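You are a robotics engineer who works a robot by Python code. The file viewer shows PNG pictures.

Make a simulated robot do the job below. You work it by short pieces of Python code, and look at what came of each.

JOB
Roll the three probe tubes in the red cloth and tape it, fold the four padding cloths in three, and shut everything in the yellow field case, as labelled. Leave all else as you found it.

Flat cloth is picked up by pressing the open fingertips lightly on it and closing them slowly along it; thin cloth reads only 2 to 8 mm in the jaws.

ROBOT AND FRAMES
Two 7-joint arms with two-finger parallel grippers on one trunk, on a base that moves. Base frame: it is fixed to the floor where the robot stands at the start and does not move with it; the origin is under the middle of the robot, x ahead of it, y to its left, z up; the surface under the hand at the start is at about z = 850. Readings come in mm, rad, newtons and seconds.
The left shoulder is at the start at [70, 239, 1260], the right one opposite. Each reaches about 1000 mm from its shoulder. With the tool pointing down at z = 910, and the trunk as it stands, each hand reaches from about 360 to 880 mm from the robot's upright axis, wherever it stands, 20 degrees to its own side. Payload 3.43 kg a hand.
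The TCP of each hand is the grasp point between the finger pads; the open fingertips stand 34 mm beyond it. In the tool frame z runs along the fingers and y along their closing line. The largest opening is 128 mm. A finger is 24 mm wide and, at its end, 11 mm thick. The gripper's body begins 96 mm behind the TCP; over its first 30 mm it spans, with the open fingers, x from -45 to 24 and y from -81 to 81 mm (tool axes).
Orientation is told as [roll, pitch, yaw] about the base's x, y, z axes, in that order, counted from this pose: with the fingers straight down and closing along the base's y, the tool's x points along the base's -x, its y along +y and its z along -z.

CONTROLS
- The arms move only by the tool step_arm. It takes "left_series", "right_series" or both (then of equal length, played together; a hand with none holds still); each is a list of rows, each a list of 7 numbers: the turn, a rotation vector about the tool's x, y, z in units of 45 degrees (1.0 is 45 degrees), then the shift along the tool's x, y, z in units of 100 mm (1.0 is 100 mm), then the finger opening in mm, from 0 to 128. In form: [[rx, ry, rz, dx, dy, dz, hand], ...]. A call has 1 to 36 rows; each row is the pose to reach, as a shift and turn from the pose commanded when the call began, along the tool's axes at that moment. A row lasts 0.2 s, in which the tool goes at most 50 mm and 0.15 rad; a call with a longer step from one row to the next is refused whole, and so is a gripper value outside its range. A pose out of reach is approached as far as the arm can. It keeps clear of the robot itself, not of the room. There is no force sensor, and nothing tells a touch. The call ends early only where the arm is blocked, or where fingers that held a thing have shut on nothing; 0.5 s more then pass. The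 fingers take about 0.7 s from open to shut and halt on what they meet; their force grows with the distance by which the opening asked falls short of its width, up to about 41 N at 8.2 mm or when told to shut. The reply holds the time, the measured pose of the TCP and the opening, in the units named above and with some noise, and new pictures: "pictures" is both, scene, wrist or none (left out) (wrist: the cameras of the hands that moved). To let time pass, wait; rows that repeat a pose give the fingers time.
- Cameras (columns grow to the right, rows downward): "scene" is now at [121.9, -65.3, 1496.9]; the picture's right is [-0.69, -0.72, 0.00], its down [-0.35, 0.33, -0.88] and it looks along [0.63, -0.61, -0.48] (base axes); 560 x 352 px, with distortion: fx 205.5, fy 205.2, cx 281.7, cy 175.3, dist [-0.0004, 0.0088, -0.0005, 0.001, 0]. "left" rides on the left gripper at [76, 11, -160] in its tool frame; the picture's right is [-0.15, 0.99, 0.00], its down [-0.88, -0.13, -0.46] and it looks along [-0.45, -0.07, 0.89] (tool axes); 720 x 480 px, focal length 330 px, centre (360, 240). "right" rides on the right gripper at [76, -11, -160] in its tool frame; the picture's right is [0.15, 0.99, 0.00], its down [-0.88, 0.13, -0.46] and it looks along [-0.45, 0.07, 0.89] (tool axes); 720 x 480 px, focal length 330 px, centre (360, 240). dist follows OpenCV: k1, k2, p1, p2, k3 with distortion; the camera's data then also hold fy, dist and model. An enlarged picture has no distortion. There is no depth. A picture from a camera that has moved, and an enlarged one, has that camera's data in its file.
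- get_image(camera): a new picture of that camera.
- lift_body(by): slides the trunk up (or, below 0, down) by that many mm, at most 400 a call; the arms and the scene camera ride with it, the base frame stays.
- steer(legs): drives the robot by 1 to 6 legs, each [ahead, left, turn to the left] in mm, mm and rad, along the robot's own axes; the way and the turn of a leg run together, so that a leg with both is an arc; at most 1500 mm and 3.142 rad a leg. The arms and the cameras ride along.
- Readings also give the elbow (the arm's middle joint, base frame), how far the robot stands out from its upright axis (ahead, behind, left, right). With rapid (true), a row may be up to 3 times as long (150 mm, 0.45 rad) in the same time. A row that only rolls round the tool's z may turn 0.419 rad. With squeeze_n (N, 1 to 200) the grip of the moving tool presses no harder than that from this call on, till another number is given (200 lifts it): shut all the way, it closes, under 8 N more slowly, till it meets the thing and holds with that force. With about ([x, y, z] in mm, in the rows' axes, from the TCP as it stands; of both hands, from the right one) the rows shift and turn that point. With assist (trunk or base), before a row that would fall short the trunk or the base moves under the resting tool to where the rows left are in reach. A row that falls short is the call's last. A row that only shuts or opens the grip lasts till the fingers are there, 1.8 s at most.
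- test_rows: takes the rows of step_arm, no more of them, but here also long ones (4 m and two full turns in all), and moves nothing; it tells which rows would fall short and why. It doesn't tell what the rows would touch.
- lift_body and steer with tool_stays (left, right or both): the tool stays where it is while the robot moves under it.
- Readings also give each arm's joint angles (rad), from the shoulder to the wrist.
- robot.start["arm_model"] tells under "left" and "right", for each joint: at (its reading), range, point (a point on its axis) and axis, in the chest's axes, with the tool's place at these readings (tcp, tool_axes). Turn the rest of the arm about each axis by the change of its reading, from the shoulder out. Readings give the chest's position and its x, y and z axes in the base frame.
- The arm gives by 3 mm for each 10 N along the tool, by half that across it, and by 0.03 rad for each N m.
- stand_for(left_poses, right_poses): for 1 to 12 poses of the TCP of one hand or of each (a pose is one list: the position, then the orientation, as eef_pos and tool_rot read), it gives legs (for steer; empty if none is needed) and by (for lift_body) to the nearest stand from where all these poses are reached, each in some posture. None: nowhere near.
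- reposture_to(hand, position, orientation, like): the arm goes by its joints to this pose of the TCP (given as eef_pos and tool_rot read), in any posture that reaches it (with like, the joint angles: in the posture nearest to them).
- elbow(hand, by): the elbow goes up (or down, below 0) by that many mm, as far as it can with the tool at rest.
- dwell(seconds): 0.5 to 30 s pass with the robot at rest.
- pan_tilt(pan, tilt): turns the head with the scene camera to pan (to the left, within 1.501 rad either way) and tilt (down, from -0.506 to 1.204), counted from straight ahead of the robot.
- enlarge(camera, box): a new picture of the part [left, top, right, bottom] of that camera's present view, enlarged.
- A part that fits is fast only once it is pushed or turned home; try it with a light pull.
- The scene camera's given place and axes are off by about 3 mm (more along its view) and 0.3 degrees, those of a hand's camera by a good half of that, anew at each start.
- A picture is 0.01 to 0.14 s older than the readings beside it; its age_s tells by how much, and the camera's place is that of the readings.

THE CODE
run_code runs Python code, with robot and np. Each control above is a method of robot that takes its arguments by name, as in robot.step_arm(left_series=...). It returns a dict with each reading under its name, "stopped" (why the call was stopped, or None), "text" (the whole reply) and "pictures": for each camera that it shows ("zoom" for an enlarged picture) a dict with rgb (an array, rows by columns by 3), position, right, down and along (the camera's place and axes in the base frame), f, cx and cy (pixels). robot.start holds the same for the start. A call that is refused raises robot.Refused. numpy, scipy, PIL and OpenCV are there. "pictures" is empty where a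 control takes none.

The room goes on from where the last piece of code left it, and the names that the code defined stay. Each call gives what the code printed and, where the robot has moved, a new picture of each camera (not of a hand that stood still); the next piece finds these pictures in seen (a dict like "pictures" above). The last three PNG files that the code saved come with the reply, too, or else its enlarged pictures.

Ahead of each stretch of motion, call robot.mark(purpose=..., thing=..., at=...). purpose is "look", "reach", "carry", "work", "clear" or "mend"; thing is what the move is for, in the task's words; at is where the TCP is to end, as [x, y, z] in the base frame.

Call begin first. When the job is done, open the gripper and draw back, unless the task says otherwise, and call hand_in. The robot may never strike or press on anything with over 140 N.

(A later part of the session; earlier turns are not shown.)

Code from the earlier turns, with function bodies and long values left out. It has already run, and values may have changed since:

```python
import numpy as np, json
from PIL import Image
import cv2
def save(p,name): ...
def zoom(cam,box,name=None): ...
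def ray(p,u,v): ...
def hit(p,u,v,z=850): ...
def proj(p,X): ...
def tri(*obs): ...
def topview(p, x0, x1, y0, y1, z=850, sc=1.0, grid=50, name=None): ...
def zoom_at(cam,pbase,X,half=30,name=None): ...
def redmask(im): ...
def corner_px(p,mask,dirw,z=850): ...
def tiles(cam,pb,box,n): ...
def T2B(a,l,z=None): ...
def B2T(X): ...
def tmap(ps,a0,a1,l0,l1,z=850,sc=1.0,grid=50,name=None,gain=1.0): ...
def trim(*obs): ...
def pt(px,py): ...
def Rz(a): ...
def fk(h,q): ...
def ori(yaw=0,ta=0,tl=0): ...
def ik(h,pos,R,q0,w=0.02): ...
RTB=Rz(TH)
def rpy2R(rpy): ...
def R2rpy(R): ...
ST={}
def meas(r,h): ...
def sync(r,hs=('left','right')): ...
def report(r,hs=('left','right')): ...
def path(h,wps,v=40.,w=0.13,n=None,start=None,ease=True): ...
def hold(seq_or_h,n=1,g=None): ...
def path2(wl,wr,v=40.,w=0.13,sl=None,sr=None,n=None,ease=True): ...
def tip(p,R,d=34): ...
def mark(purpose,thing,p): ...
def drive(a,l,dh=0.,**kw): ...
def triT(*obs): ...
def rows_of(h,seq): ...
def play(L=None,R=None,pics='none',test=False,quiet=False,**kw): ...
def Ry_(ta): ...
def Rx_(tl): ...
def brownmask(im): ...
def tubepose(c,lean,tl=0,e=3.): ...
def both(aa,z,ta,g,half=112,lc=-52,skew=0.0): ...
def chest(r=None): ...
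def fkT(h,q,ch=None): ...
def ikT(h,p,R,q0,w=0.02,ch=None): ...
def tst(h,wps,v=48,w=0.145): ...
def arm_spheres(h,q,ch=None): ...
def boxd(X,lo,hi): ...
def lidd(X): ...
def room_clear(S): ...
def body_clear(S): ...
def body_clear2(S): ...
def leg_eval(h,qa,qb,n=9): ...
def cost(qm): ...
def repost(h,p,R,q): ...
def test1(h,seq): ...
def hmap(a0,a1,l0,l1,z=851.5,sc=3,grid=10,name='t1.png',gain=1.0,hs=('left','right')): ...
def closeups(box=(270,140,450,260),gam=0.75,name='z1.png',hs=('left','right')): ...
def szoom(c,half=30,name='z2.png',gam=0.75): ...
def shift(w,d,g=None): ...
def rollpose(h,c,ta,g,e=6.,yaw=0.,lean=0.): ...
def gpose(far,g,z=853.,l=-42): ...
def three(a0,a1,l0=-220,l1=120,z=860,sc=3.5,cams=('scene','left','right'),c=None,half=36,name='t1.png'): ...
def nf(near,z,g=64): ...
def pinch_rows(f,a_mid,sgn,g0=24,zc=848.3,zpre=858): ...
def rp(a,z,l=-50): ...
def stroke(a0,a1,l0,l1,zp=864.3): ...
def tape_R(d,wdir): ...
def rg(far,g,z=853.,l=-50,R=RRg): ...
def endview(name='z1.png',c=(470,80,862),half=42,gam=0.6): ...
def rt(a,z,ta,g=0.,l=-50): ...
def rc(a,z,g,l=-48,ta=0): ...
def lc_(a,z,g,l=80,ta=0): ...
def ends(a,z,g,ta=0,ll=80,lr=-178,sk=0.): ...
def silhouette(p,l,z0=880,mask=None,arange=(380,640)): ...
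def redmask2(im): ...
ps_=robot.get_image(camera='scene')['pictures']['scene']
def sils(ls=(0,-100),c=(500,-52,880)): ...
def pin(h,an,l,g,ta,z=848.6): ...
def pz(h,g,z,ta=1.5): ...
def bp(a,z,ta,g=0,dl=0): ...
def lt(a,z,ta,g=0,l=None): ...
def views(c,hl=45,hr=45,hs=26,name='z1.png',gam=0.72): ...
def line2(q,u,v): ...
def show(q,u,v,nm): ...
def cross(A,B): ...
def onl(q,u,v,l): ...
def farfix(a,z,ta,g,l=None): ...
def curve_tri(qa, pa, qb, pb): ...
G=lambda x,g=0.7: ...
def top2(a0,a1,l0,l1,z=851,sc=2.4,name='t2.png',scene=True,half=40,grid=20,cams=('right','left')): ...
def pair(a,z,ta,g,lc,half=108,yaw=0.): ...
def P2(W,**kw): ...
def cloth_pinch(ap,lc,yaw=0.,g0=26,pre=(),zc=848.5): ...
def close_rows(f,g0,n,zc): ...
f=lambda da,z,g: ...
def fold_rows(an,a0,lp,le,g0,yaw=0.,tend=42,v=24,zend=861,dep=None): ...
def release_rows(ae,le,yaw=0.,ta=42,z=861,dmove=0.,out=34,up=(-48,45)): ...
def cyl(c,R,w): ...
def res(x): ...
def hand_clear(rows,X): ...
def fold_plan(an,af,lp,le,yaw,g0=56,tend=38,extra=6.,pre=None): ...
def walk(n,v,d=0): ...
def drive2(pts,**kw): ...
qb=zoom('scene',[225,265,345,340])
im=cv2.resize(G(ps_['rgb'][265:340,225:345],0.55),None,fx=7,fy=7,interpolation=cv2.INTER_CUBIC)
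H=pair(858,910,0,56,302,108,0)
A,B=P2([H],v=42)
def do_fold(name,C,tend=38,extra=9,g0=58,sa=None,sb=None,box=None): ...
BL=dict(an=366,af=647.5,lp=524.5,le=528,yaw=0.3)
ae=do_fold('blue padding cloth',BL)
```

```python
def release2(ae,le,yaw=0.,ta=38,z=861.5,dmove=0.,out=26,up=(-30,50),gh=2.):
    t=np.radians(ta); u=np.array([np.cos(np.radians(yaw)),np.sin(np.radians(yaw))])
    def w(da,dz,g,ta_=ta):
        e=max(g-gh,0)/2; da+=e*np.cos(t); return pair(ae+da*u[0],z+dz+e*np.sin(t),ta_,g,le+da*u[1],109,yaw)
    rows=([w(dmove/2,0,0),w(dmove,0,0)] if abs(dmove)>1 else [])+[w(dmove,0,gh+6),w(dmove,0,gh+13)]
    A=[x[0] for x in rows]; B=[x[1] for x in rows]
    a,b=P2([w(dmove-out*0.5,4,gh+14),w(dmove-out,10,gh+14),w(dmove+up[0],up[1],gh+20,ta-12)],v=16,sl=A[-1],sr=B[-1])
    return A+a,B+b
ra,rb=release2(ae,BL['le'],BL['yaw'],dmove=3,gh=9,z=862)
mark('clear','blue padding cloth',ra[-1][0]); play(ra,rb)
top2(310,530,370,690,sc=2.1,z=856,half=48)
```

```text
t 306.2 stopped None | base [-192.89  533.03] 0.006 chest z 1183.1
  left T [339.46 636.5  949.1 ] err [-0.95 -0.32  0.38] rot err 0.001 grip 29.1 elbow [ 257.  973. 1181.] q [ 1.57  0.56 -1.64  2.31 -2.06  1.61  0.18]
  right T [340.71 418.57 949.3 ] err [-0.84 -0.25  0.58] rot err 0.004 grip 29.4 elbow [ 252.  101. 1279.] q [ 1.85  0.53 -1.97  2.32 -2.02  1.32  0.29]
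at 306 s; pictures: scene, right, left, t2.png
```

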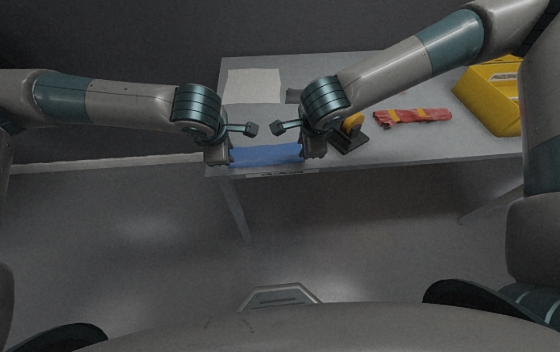

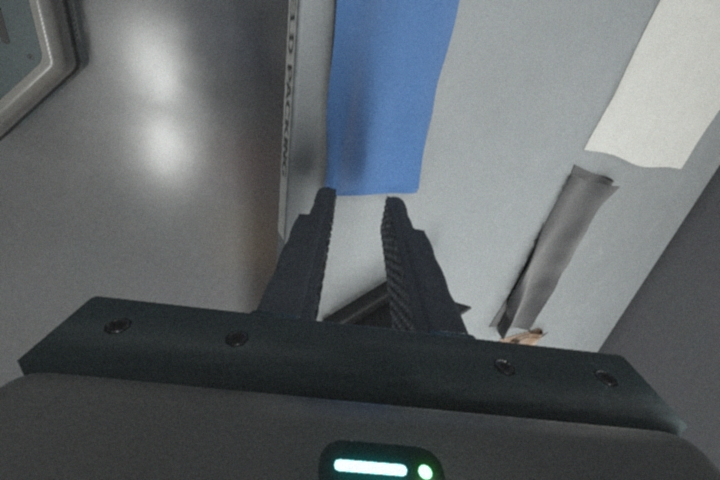

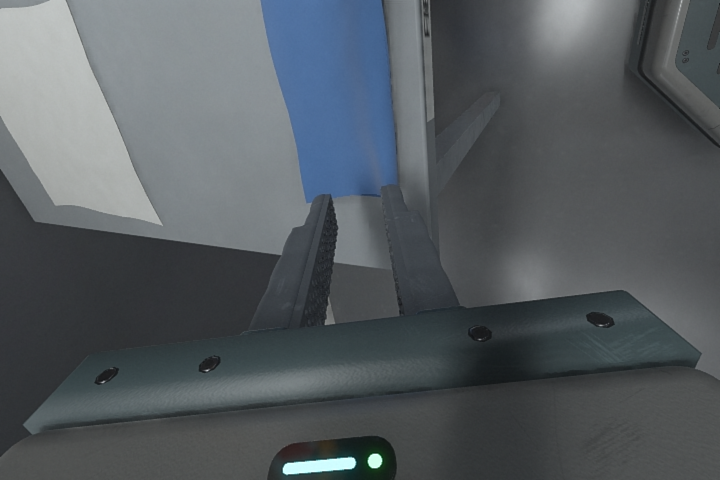

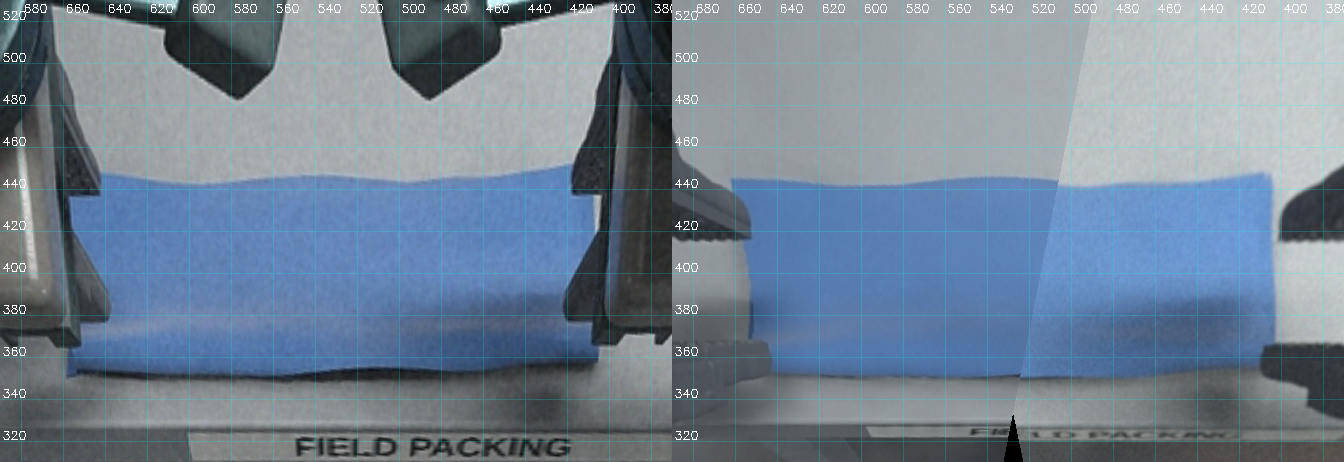

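```python
H=pair(-193+765,905,0,58,533,108,0)
mark('reach','white padding cloth',(810,686,939))
A,B=P2([pair(420,925,18,40,529,108,0),H],v=42); play(A,B,quiet=True)
r=drive(42,578)
top2(660,1020,420,740,sc=2.1,half=44)
```

```text
t 311.6 stopped None | base [ 45.89 573.82] 0.003 chest z 1185.6
  left T [810.39 684.79 938.6 ] err [0. 0. 0.] rot err 0.0 grip 56.3 elbow [ 538.  895. 1181.] q [ 1.56  0.26 -1.56  1.03 -1.59  1.56 -0.81]
  right T [810.09 468.29 938.5 ] err [0. 0. 0.] rot err 0.0 grip 56.6 elbow [ 539.  263. 1226.] q [ 1.69  0.24 -1.86  1.03 -1.34  1.41 -0.81]
at 312 s; pictures: scene, right, left, t2.png
```

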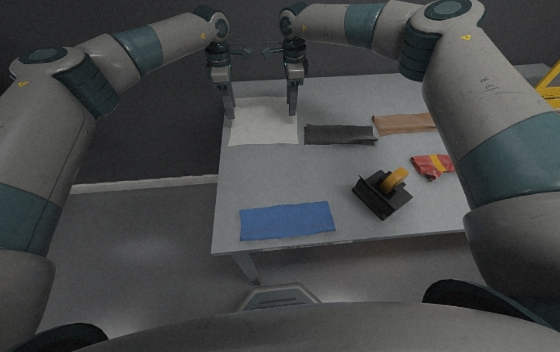

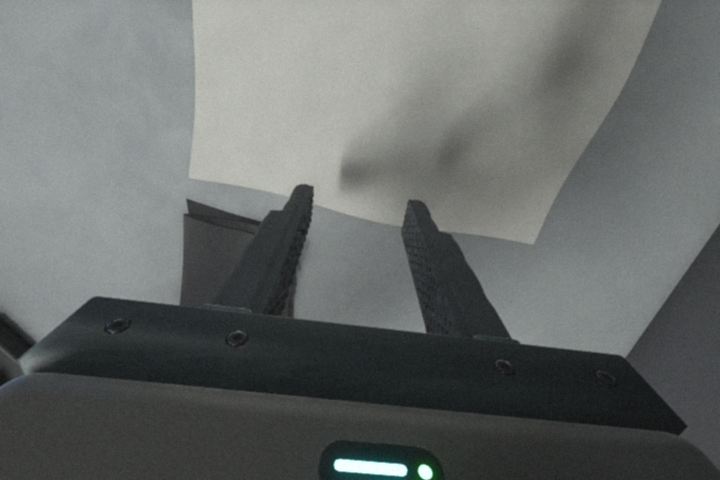

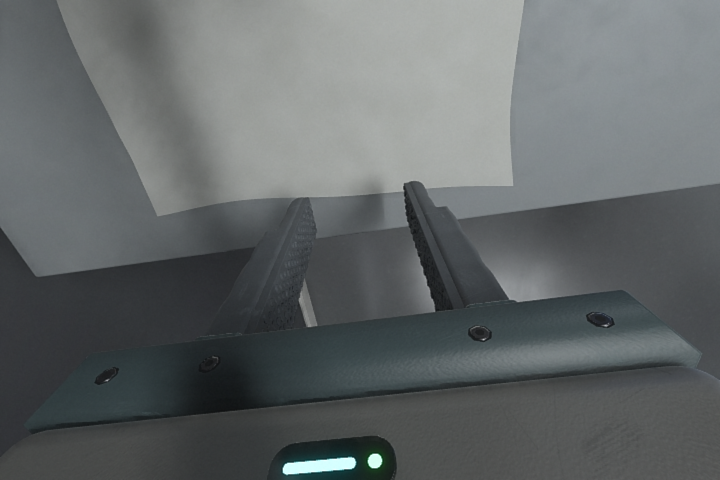

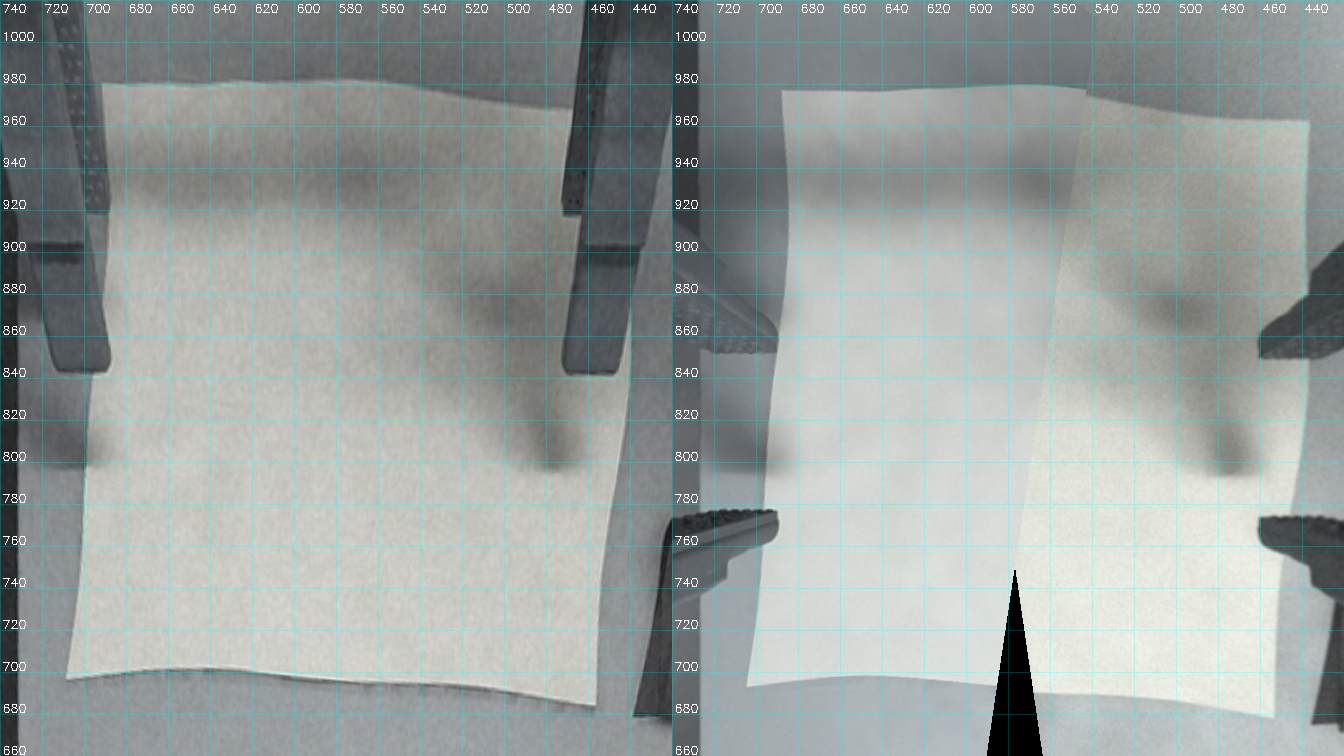

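```python
mark('work','white padding cloth',pair(754,849.5,0,58,573)[0][0])
A,B=P2([pair(812,864,0,58,568,108,-3.2),pair(812,849.5,0,58,568,108,-3.2)],v=20)
a,b=P2([pair(754,849.5,0,58,573,108,0)],v=14,sl=A[-1],sr=B[-1]); A+=a; B+=b
a,b=P2([pair(757,862,0,58,573),pair(790,872,0,58,571),pair(823,868,0,58,570)],v=24,sl=A[-1],sr=B[-1]); A+=a; B+=b
t=play(A,B,test=True)
if 'every row' in t['text']:
    play(A,B); top2(600,960,420,740,sc=2.1,half=44)
```

```text
14 rows: every row is in reach
t 314.9 stopped None | base [ 45.89 573.82] 0.003 chest z 1185.6
  left T [821.85 677.77 903.  ] err [-1.15 -0.23  1.  ] rot err 0.003 grip 56.3 elbow [ 541.  874. 1161.] q [ 1.51  0.22 -1.58  0.93 -1.61  1.52 -0.85]
  right T [822.3  461.59 902.8 ] err [-0.7  -0.41  0.8 ] rot err 0.001 grip 56.6 elbow [ 542.  272. 1199.] q [ 1.62  0.22 -1.85  0.95 -1.37  1.38 -0.87]
at 315 s; pictures: scene, right, left, t2.png
```

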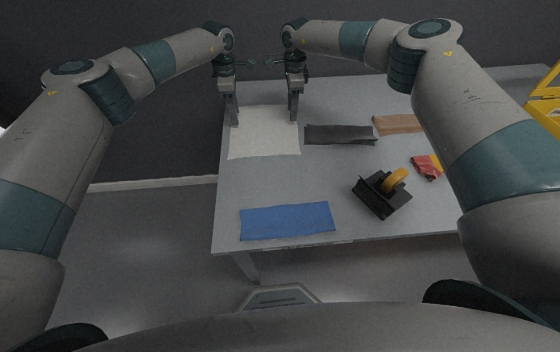

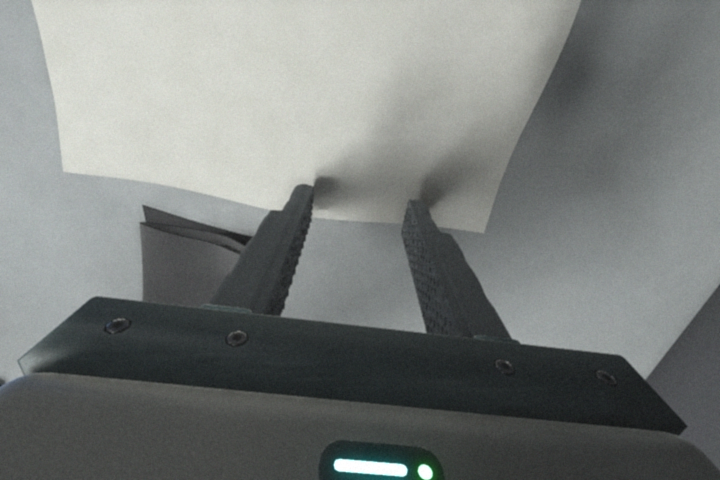

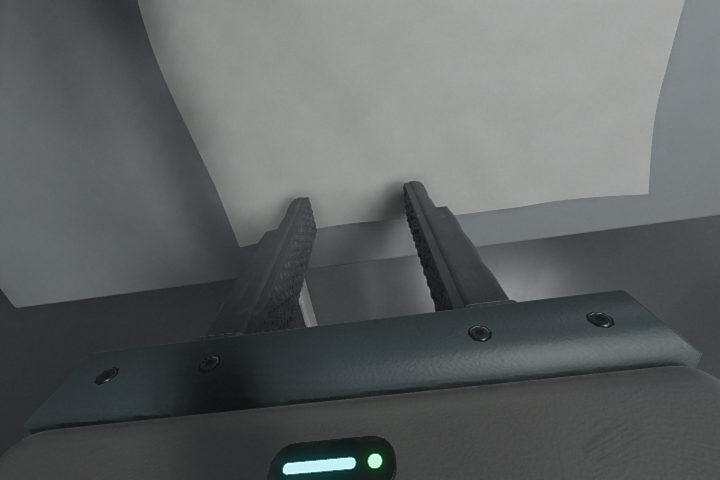

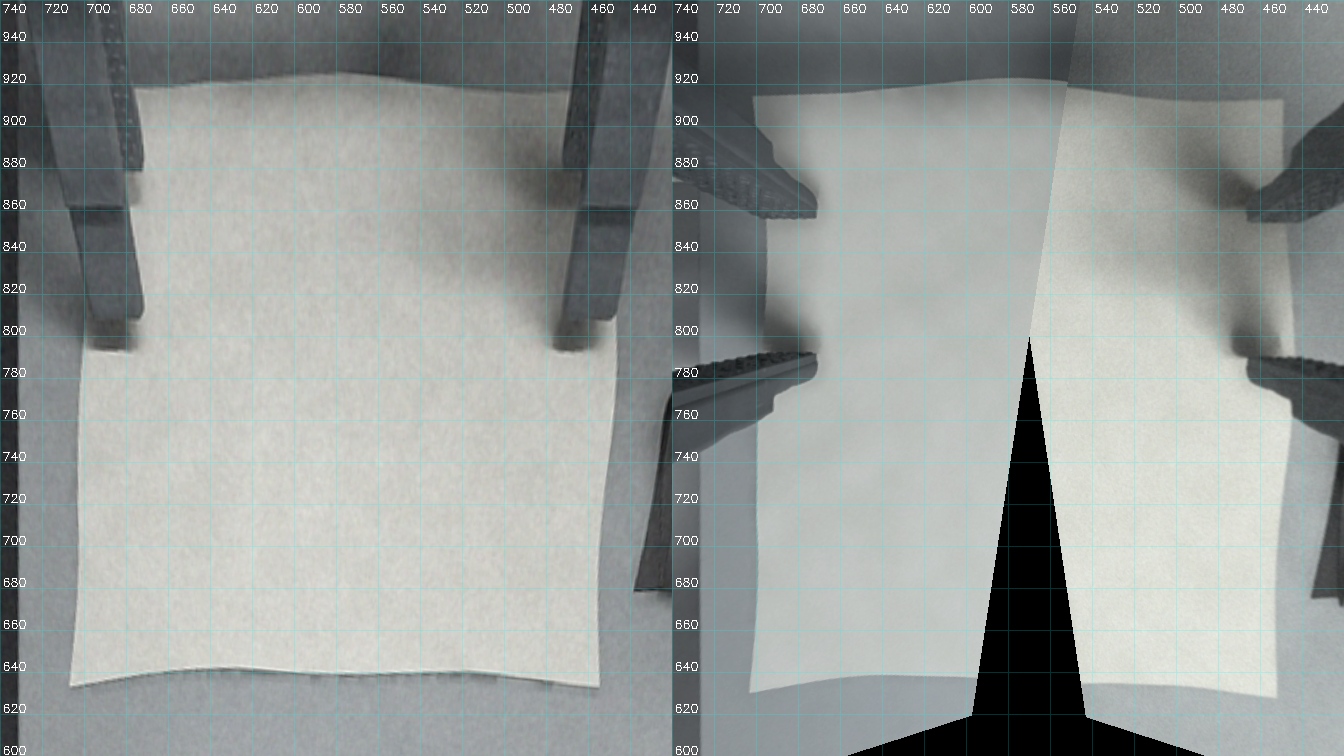

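```python
WH=dict(an=635.5,af=917,lp=570,le=575,yaw=-0.3)
ae=do_fold('white padding cloth',WH)
```

```text
25 rows: every row is in reach
t 318.0 stopped None | base [ 45.89 573.82] 0.003 chest z 1187.3
  left T [798.2  677.57 885.4 ] err [-0.03 -0.58  3.  ] rot err 0.006 grip 8.6 elbow [ 536.  898. 1151.] q [ 1.49  0.27 -1.58  1.08 -1.63  1.49 -0.77]
  right T [796.51 462.65 885.1 ] err [-0.59  0.51  2.7 ] rot err 0.005 grip 2.2 elbow [ 538.  250. 1200.] q [ 1.62  0.27 -1.89  1.09 -1.38  1.32 -0.78]
t 321.7 stopped None | base [ 45.89 573.82] 0.003 chest z 1186.4
  left T [623.9 684.5 888.5] err [-0.23  0.39  0.21] rot err 0.004 grip 8.6 elbow [ 489. 1019. 1130.] q [ 1.44  0.57 -1.77  2.25 -2.49  1.55  0.19]
  right T [621.86 466.47 888.7 ] err [-1.14  0.36  0.41] rot err 0.002 grip 2.2 elbow [ 509.  163. 1220.] q [ 1.7   0.48 -2.08  2.26 -2.44  1.38  0.43]
at 322 s; pictures: scene, right, left, t1.png, t2.png
```

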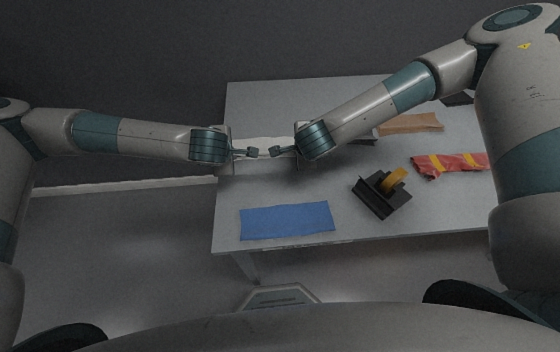

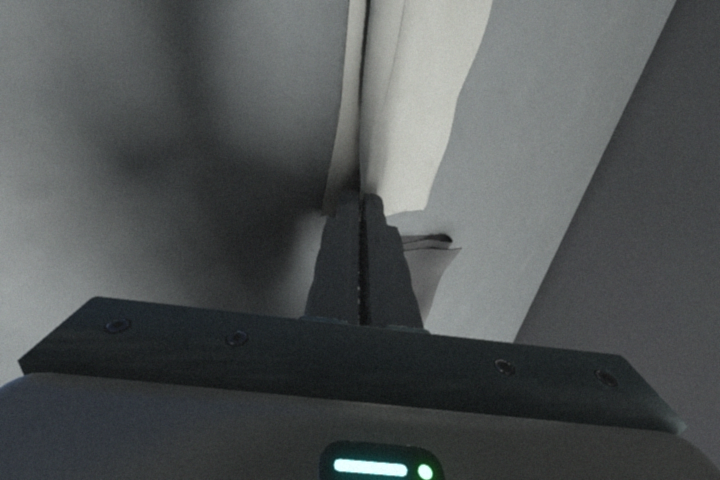

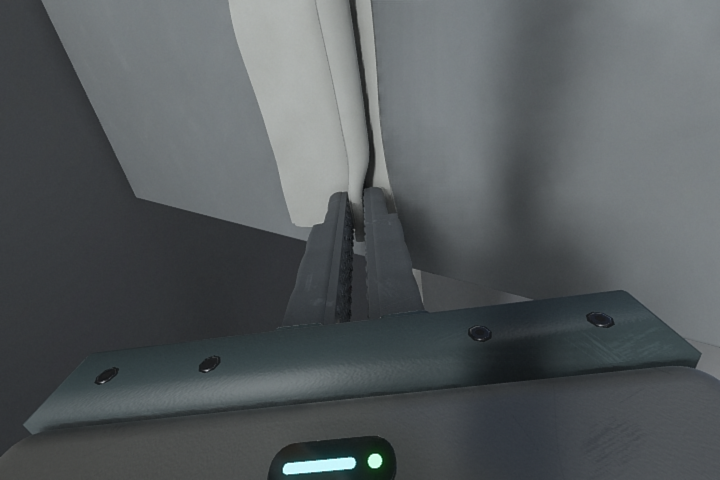

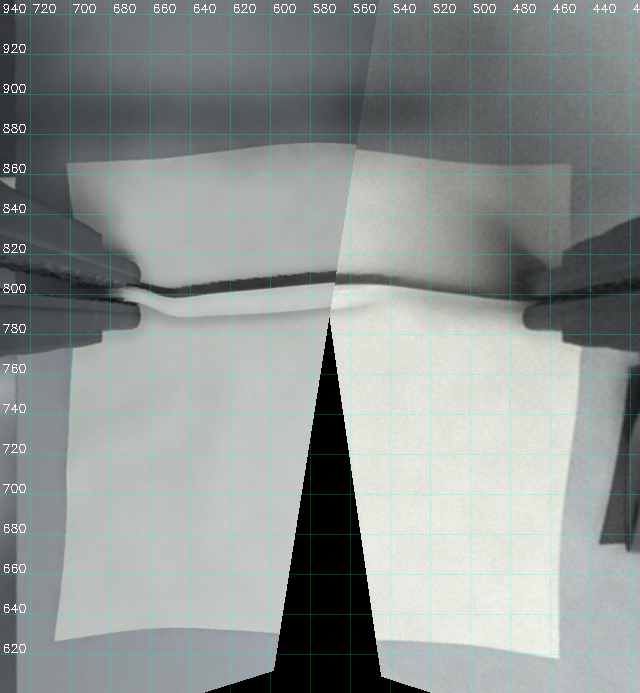

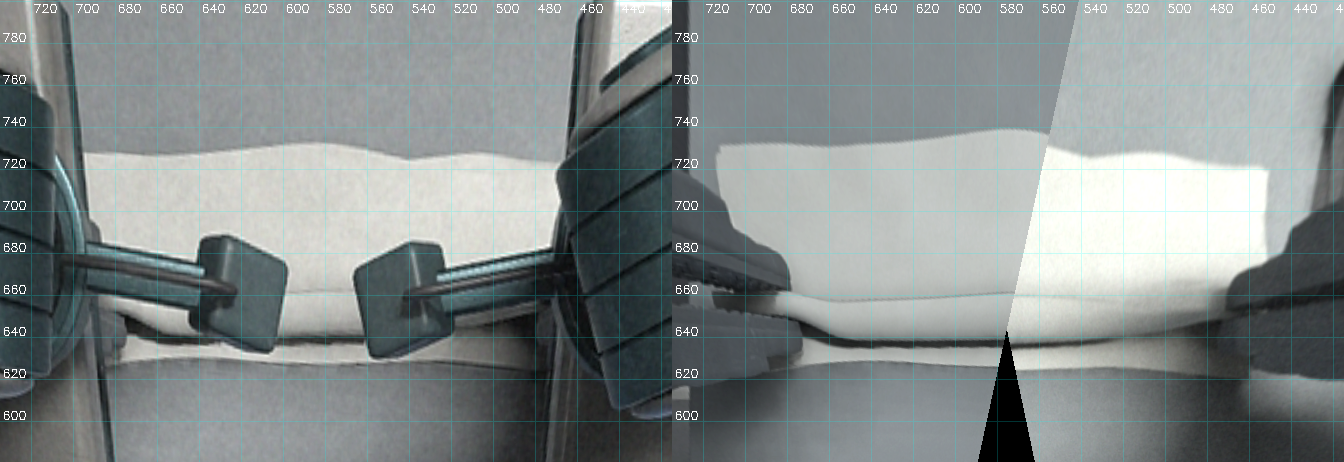

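```python
ra,rb=release2(ae,WH['le'],WH['yaw'],dmove=0,gh=6,z=861.5)
mark('clear','white padding cloth',ra[-1][0]); play(ra,rb)
top2(580,800,420,740,sc=2.1,z=856,half=44)
```

```text
t 323.9 stopped None | base [ 45.89 573.82] 0.003 chest z 1184.8
  left T [607.59 684.11 948.7 ] err [-0.46 -0.09  0.48] rot err 0.003 grip 25.6 elbow [ 492. 1022. 1182.] q [ 1.57  0.58 -1.64  2.23 -2.07  1.55  0.08]
  right T [605.71 466.23 948.3 ] err [-1.2   0.03  0.08] rot err 0.004 grip 25.3 elbow [ 492.  151. 1284.] q [ 1.86  0.51 -2.    2.23 -2.01  1.28  0.25]
at 324 s; pictures: scene, right, left, t2.png
```

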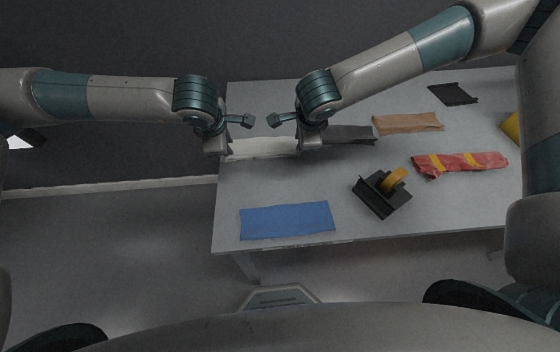

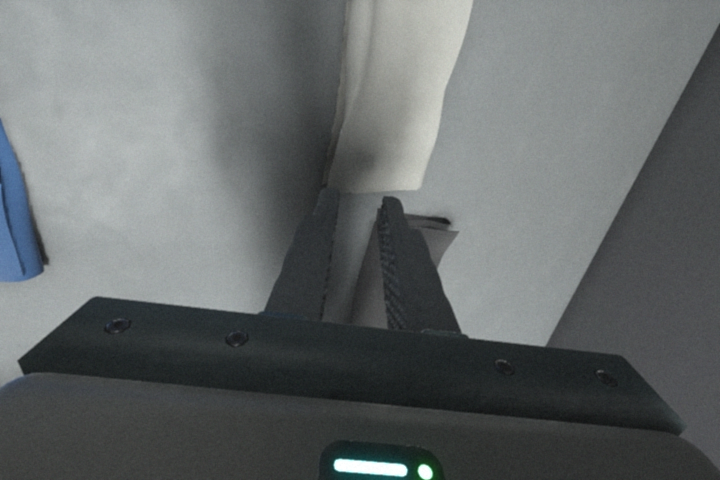

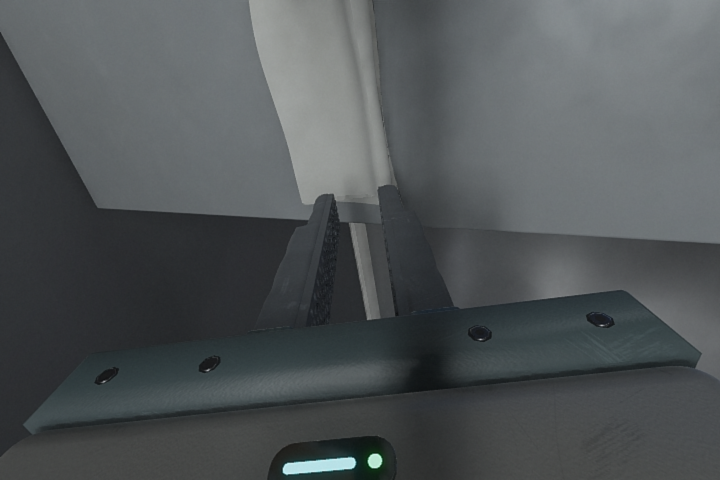

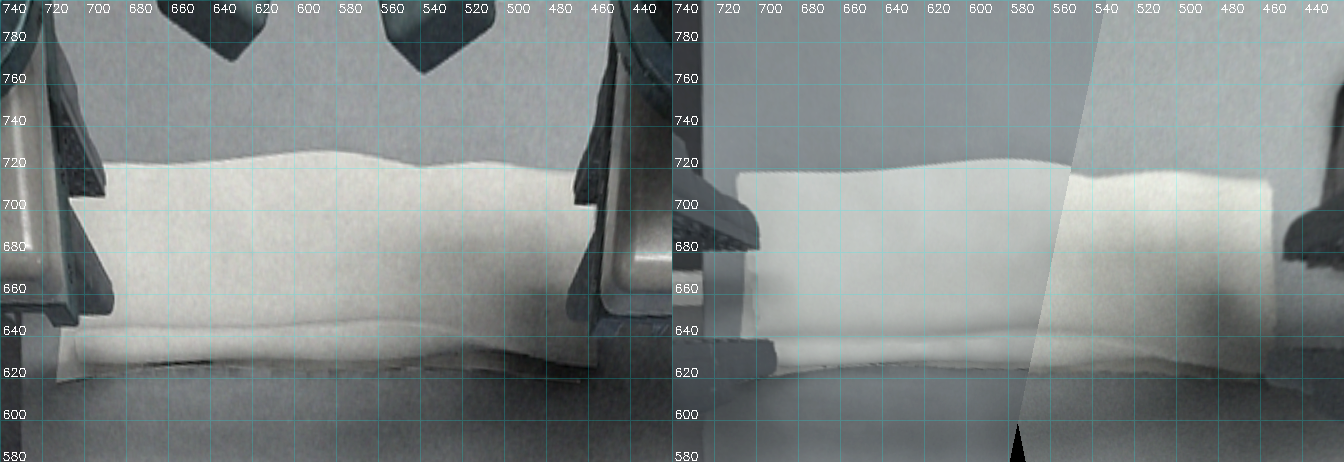

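```python
def ep(ac,lc,z,g,inner,yaw=0.,ta=0.):
    """both hands, jaws along the strip; inner: distance of the inner fingers' faces from the middle"""
    Y=Rz(np.radians(yaw)); R=Y@ori(0,ta); c=np.array([ac,lc,z],float); d=Y@np.array([0,inner+max(g,6)/2,0.])
    return (tip(c+d,R),R,g),(tip(c-d,R),R,g)
for inner in (88,84,80,76):
    A,B=P2([ep(670,581,890,40,90),ep(670,581,860,40,inner),ep(670,581,850,0,inner)],v=30)
    print(inner,end=' '); t=play(A,B,test=True)
```

```text
88 16 rows: every row is in reach
84 16 rows: every row is in reach
80 16 rows: every row is in reach
76 16 rows: every row is in reach
at 324 s; pictures: scene
```

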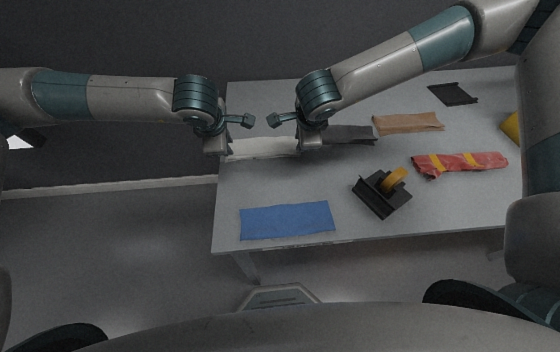

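```python
pl=robot.get_image(camera='left')['pictures']['left']; p0,R0=meas(ST['r'],'left')
im=G(pl['rgb'],0.6).copy()
for y in (-81,-70,-60,60,70,81):
    for z in (-96,-111):
        X=p0+R0@np.array([24,y,z]); u,v=proj(pl,RTB@X)[0]; cv2.circle(im,(int(u),int(v)),3,(0,255,0),-1); cv2.putText(im,str(y),(int(u)+3,int(v)-3),0,0.4,(0,255,0),1)
Image.fromarray(im).save('z1.png')
```

```text
at 324 s; pictures: z1.png
```

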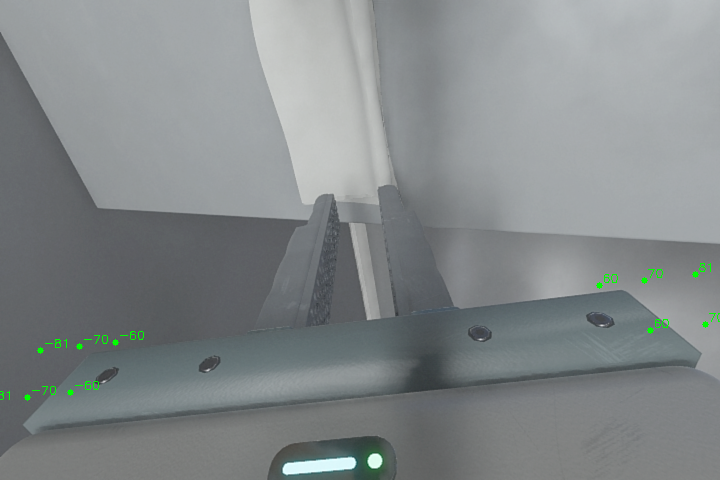

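```python
mark('reach','folded white cloth',ep(670,582,850,41,78)[0][0])
A,B=P2([(lambda w:w)(ep(664,581,905,41,86)),ep(670,582,874,41,78)],v=30,w=0.14)
print(len(A)); play(A,B)
top2(580,780,430,730,sc=2.3,z=856,half=44)
szoom((670,582,1000),half=40)
```

```text
15
t 327.3 stopped None | base [ 45.89 573.82] 0.003 chest z 1185.2
  left T [669.51 680.67 908.1 ] err [-0.49  0.17  0.1 ] rot err 0.003 grip 40.6 elbow [ 513.  979. 1193.] q [ 1.6   0.47 -1.72  1.68 -1.56  1.43 -1.94]
  right T [669.01 483.46 908.6 ] err [-0.99 -0.04  0.6 ] rot err 0.004 grip 40.3 elbow [ 518.  201. 1261.] q [ 1.79  0.39 -2.    1.67 -1.4   1.21 -1.94]
at 327 s; pictures: scene, right, left, t2.png, z2.png
```

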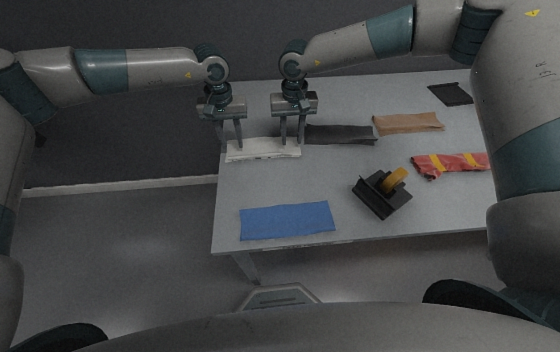

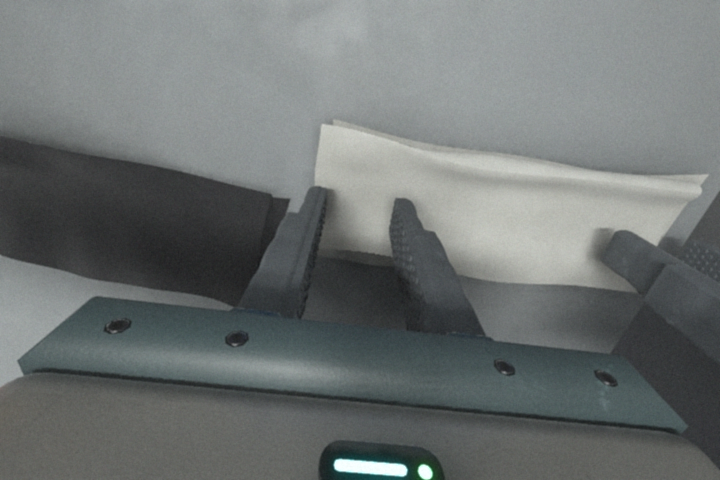

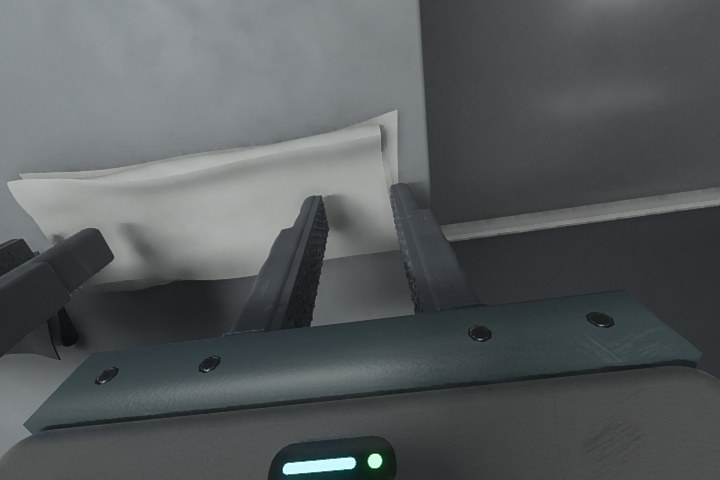

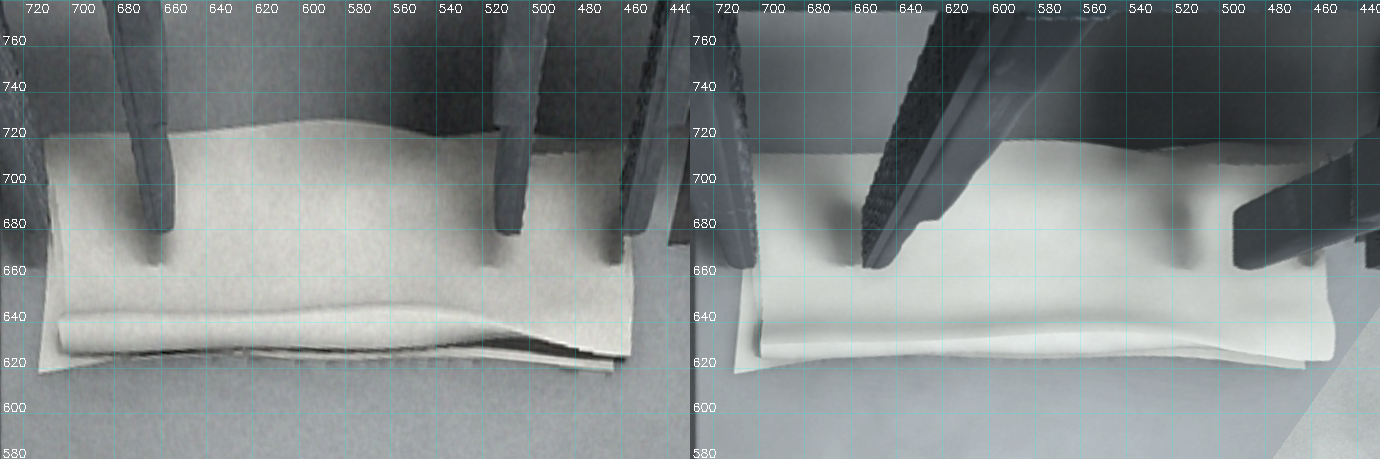

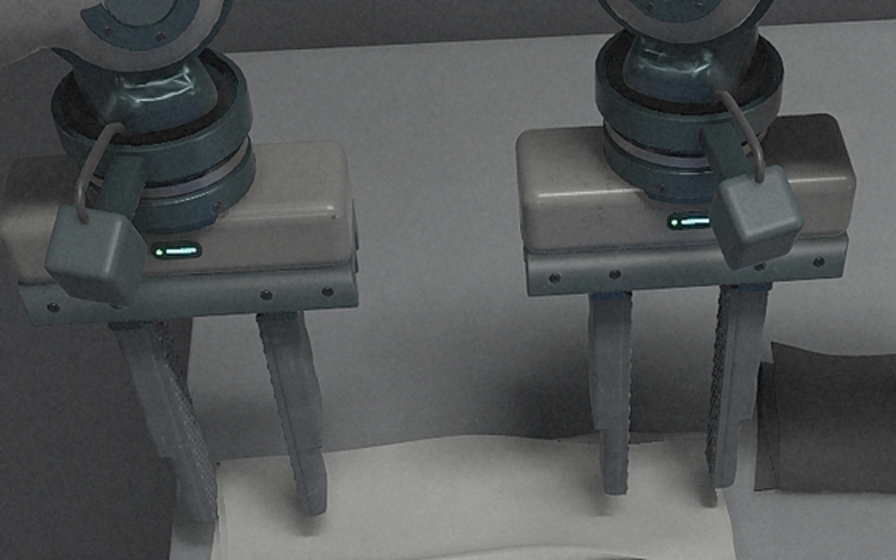

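```python
def end_pinch(ac,lc,yaw=0.,g0=44,inner=71,zc=849.3,n=8,pre=()):
    A,B=P2(list(pre)+[ep(ac,lc,864,g0,inner,yaw),ep(ac,lc,zc+0.4,g0,inner,yaw)],v=16)
    for g in list(np.linspace(g0,0,n+1))[1:]+[0]:
        w=ep(ac,lc,zc,g,inner,yaw); A.append(w[0]); B.append(w[1])
    return A,B
WS=dict(ac=670,lc=580,yaw=0.)
A,B=end_pinch(**WS)
play(A,B)
closeups(box=(220,70,500,257))
```

```text
t 330.2 stopped None | base [ 45.89 573.82] 0.003 chest z 1185.2
  left T [669.97 653.55 887.  ] err [-0.03 -0.45  3.7 ] rot err 0.009 grip 2.2 elbow [ 522.  954. 1179.] q [ 1.57  0.41 -1.73  1.64 -1.6   1.42 -1.92]
  right T [669.23 505.99 886.9 ] err [-0.77 -0.01  3.6 ] rot err 0.009 grip 2.2 elbow [ 527.  222. 1245.] q [ 1.75  0.34 -2.01  1.63 -1.42  1.19 -1.91]
at 330 s; pictures: scene, right, left, z1.png
```

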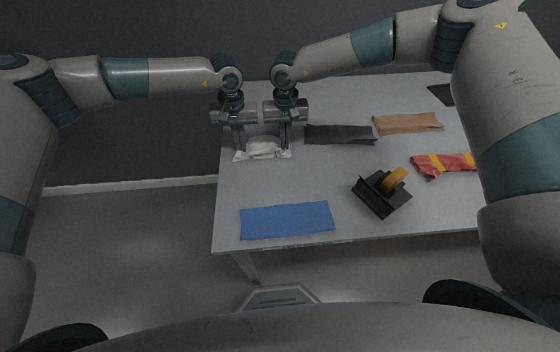

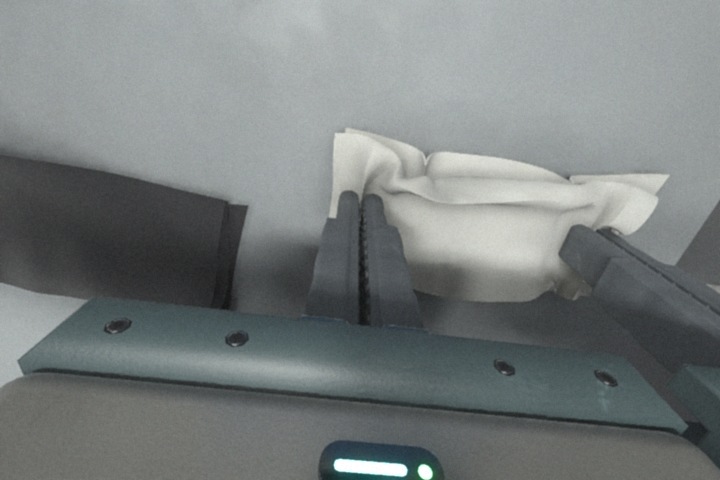

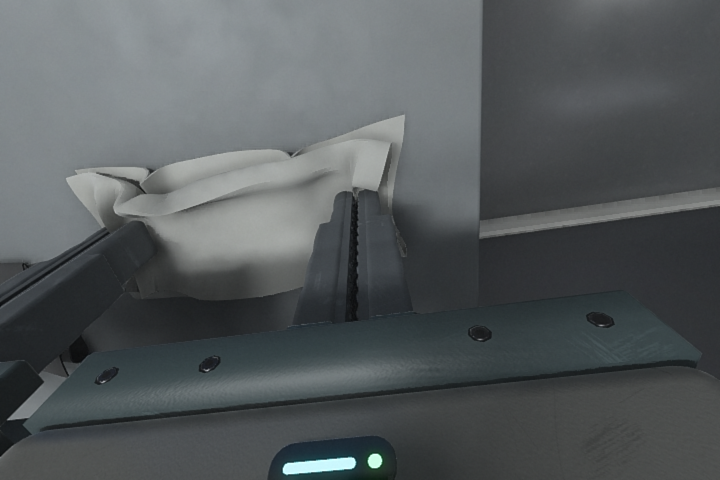

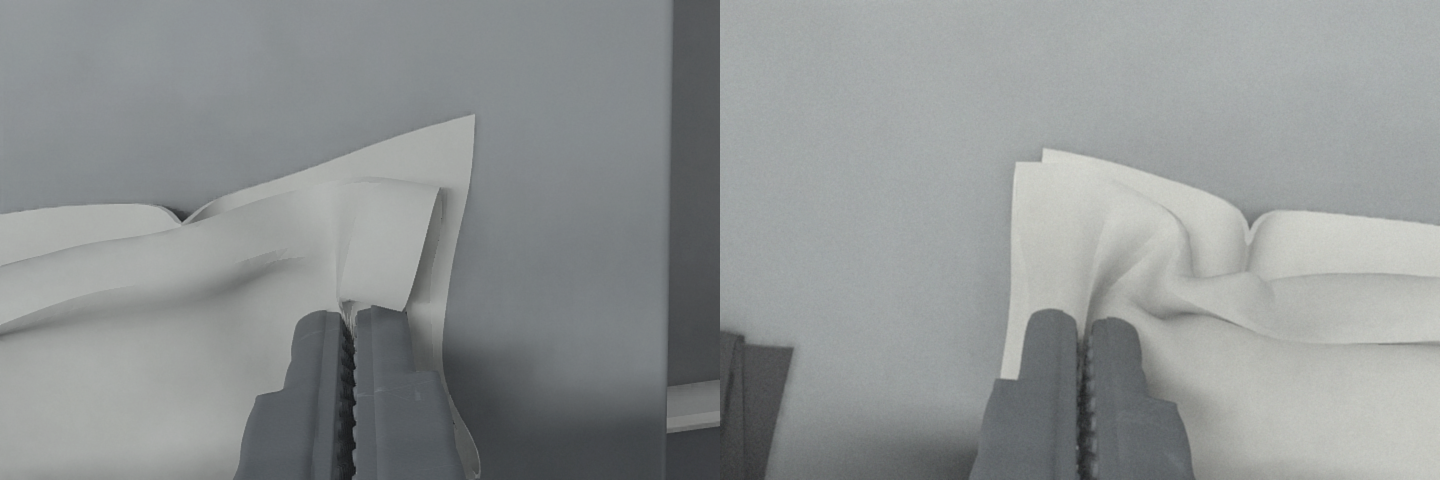

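```python
szoom((670,580,860),half=26,gam=0.9)
top2(580,780,430,730,sc=2.3,z=856,half=40)
```

```text
at 330 s; pictures: z2.png, t2.png
```

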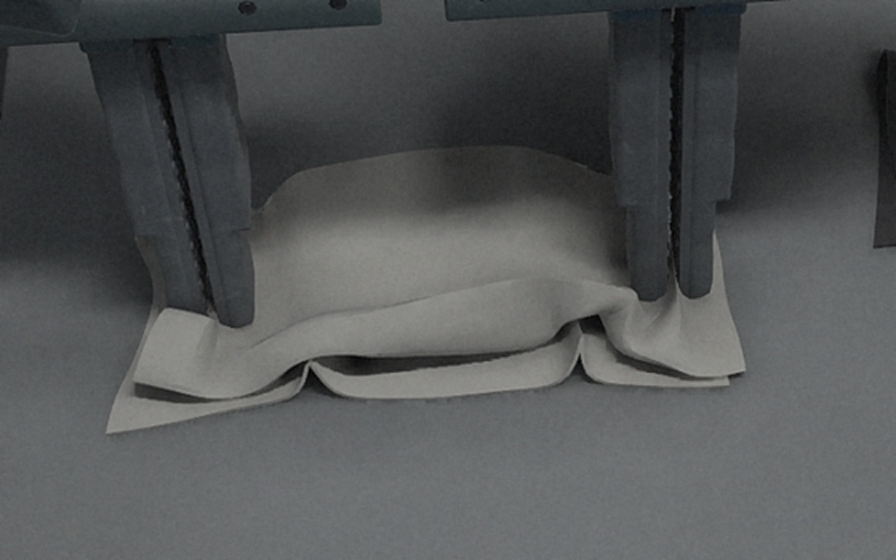

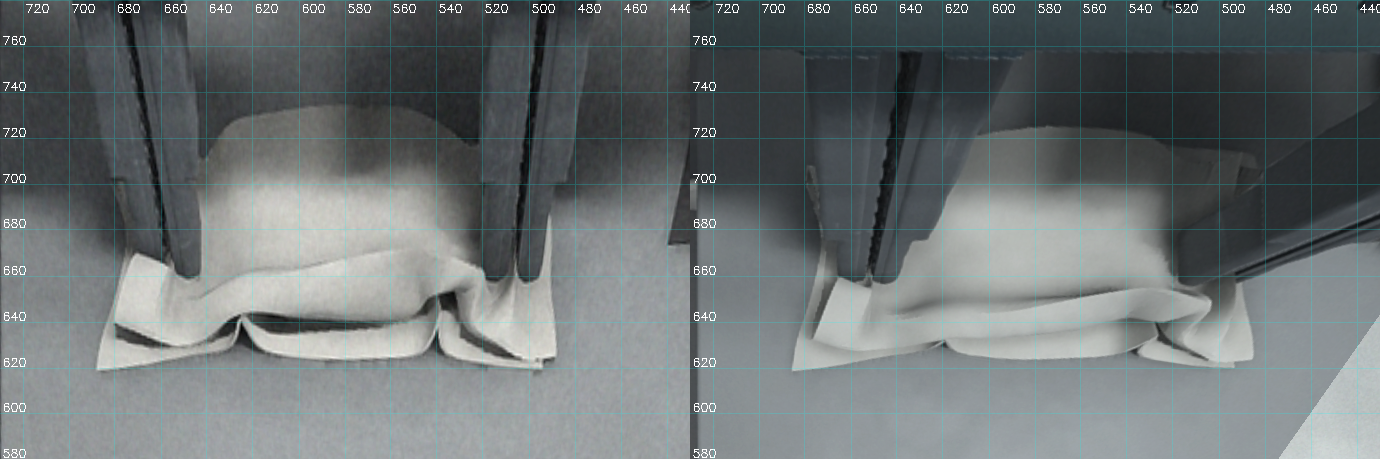

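```python
def eo(ac,lc,z,g,outer,tl):
    out=[]
    for s in (1,-1):
        R=ori(0,0,-s*tl); t=np.radians(tl)
        out.append((tip((ac,lc+s*(outer-g/2*np.cos(t)),z+g/2*np.sin(t)),R),R,g))
    return out
W=[eo(670,580,849.6,g,o,t) for g,o,t in ((8,80,3),(14,86,6),(20,92,7),(26,98,7),(32,104,7),(38,110,7),(42,114,7),(42,114,7))]
mark('mend','folded white cloth',W[-1][0][0])
play([w[0] for w in W],[w[1] for w in W])
szoom((670,580,860),half=26,gam=0.9)
top2(580,780,430,730,sc=2.3,z=856,half=40)
```

```text
t 332.0 stopped None | base [ 45.89 573.82] 0.003 chest z 1186.6
  left T [669.55 674.34 890.3 ] err [-0.45 -2.96  4.39] rot err 0.01 grip 41.6 elbow [ 505.  998. 1170.] q [ 1.54  0.52 -1.68  1.68 -1.58  1.33 -1.98]
  right T [668.84 484.76 889.8 ] err [-1.16  2.06  3.89] rot err 0.005 grip 41.0 elbow [ 513.  175. 1239.] q [ 1.73  0.45 -1.98  1.68 -1.41  1.1  -1.98]
at 332 s; pictures: scene, right, left, z2.png, t2.png
```

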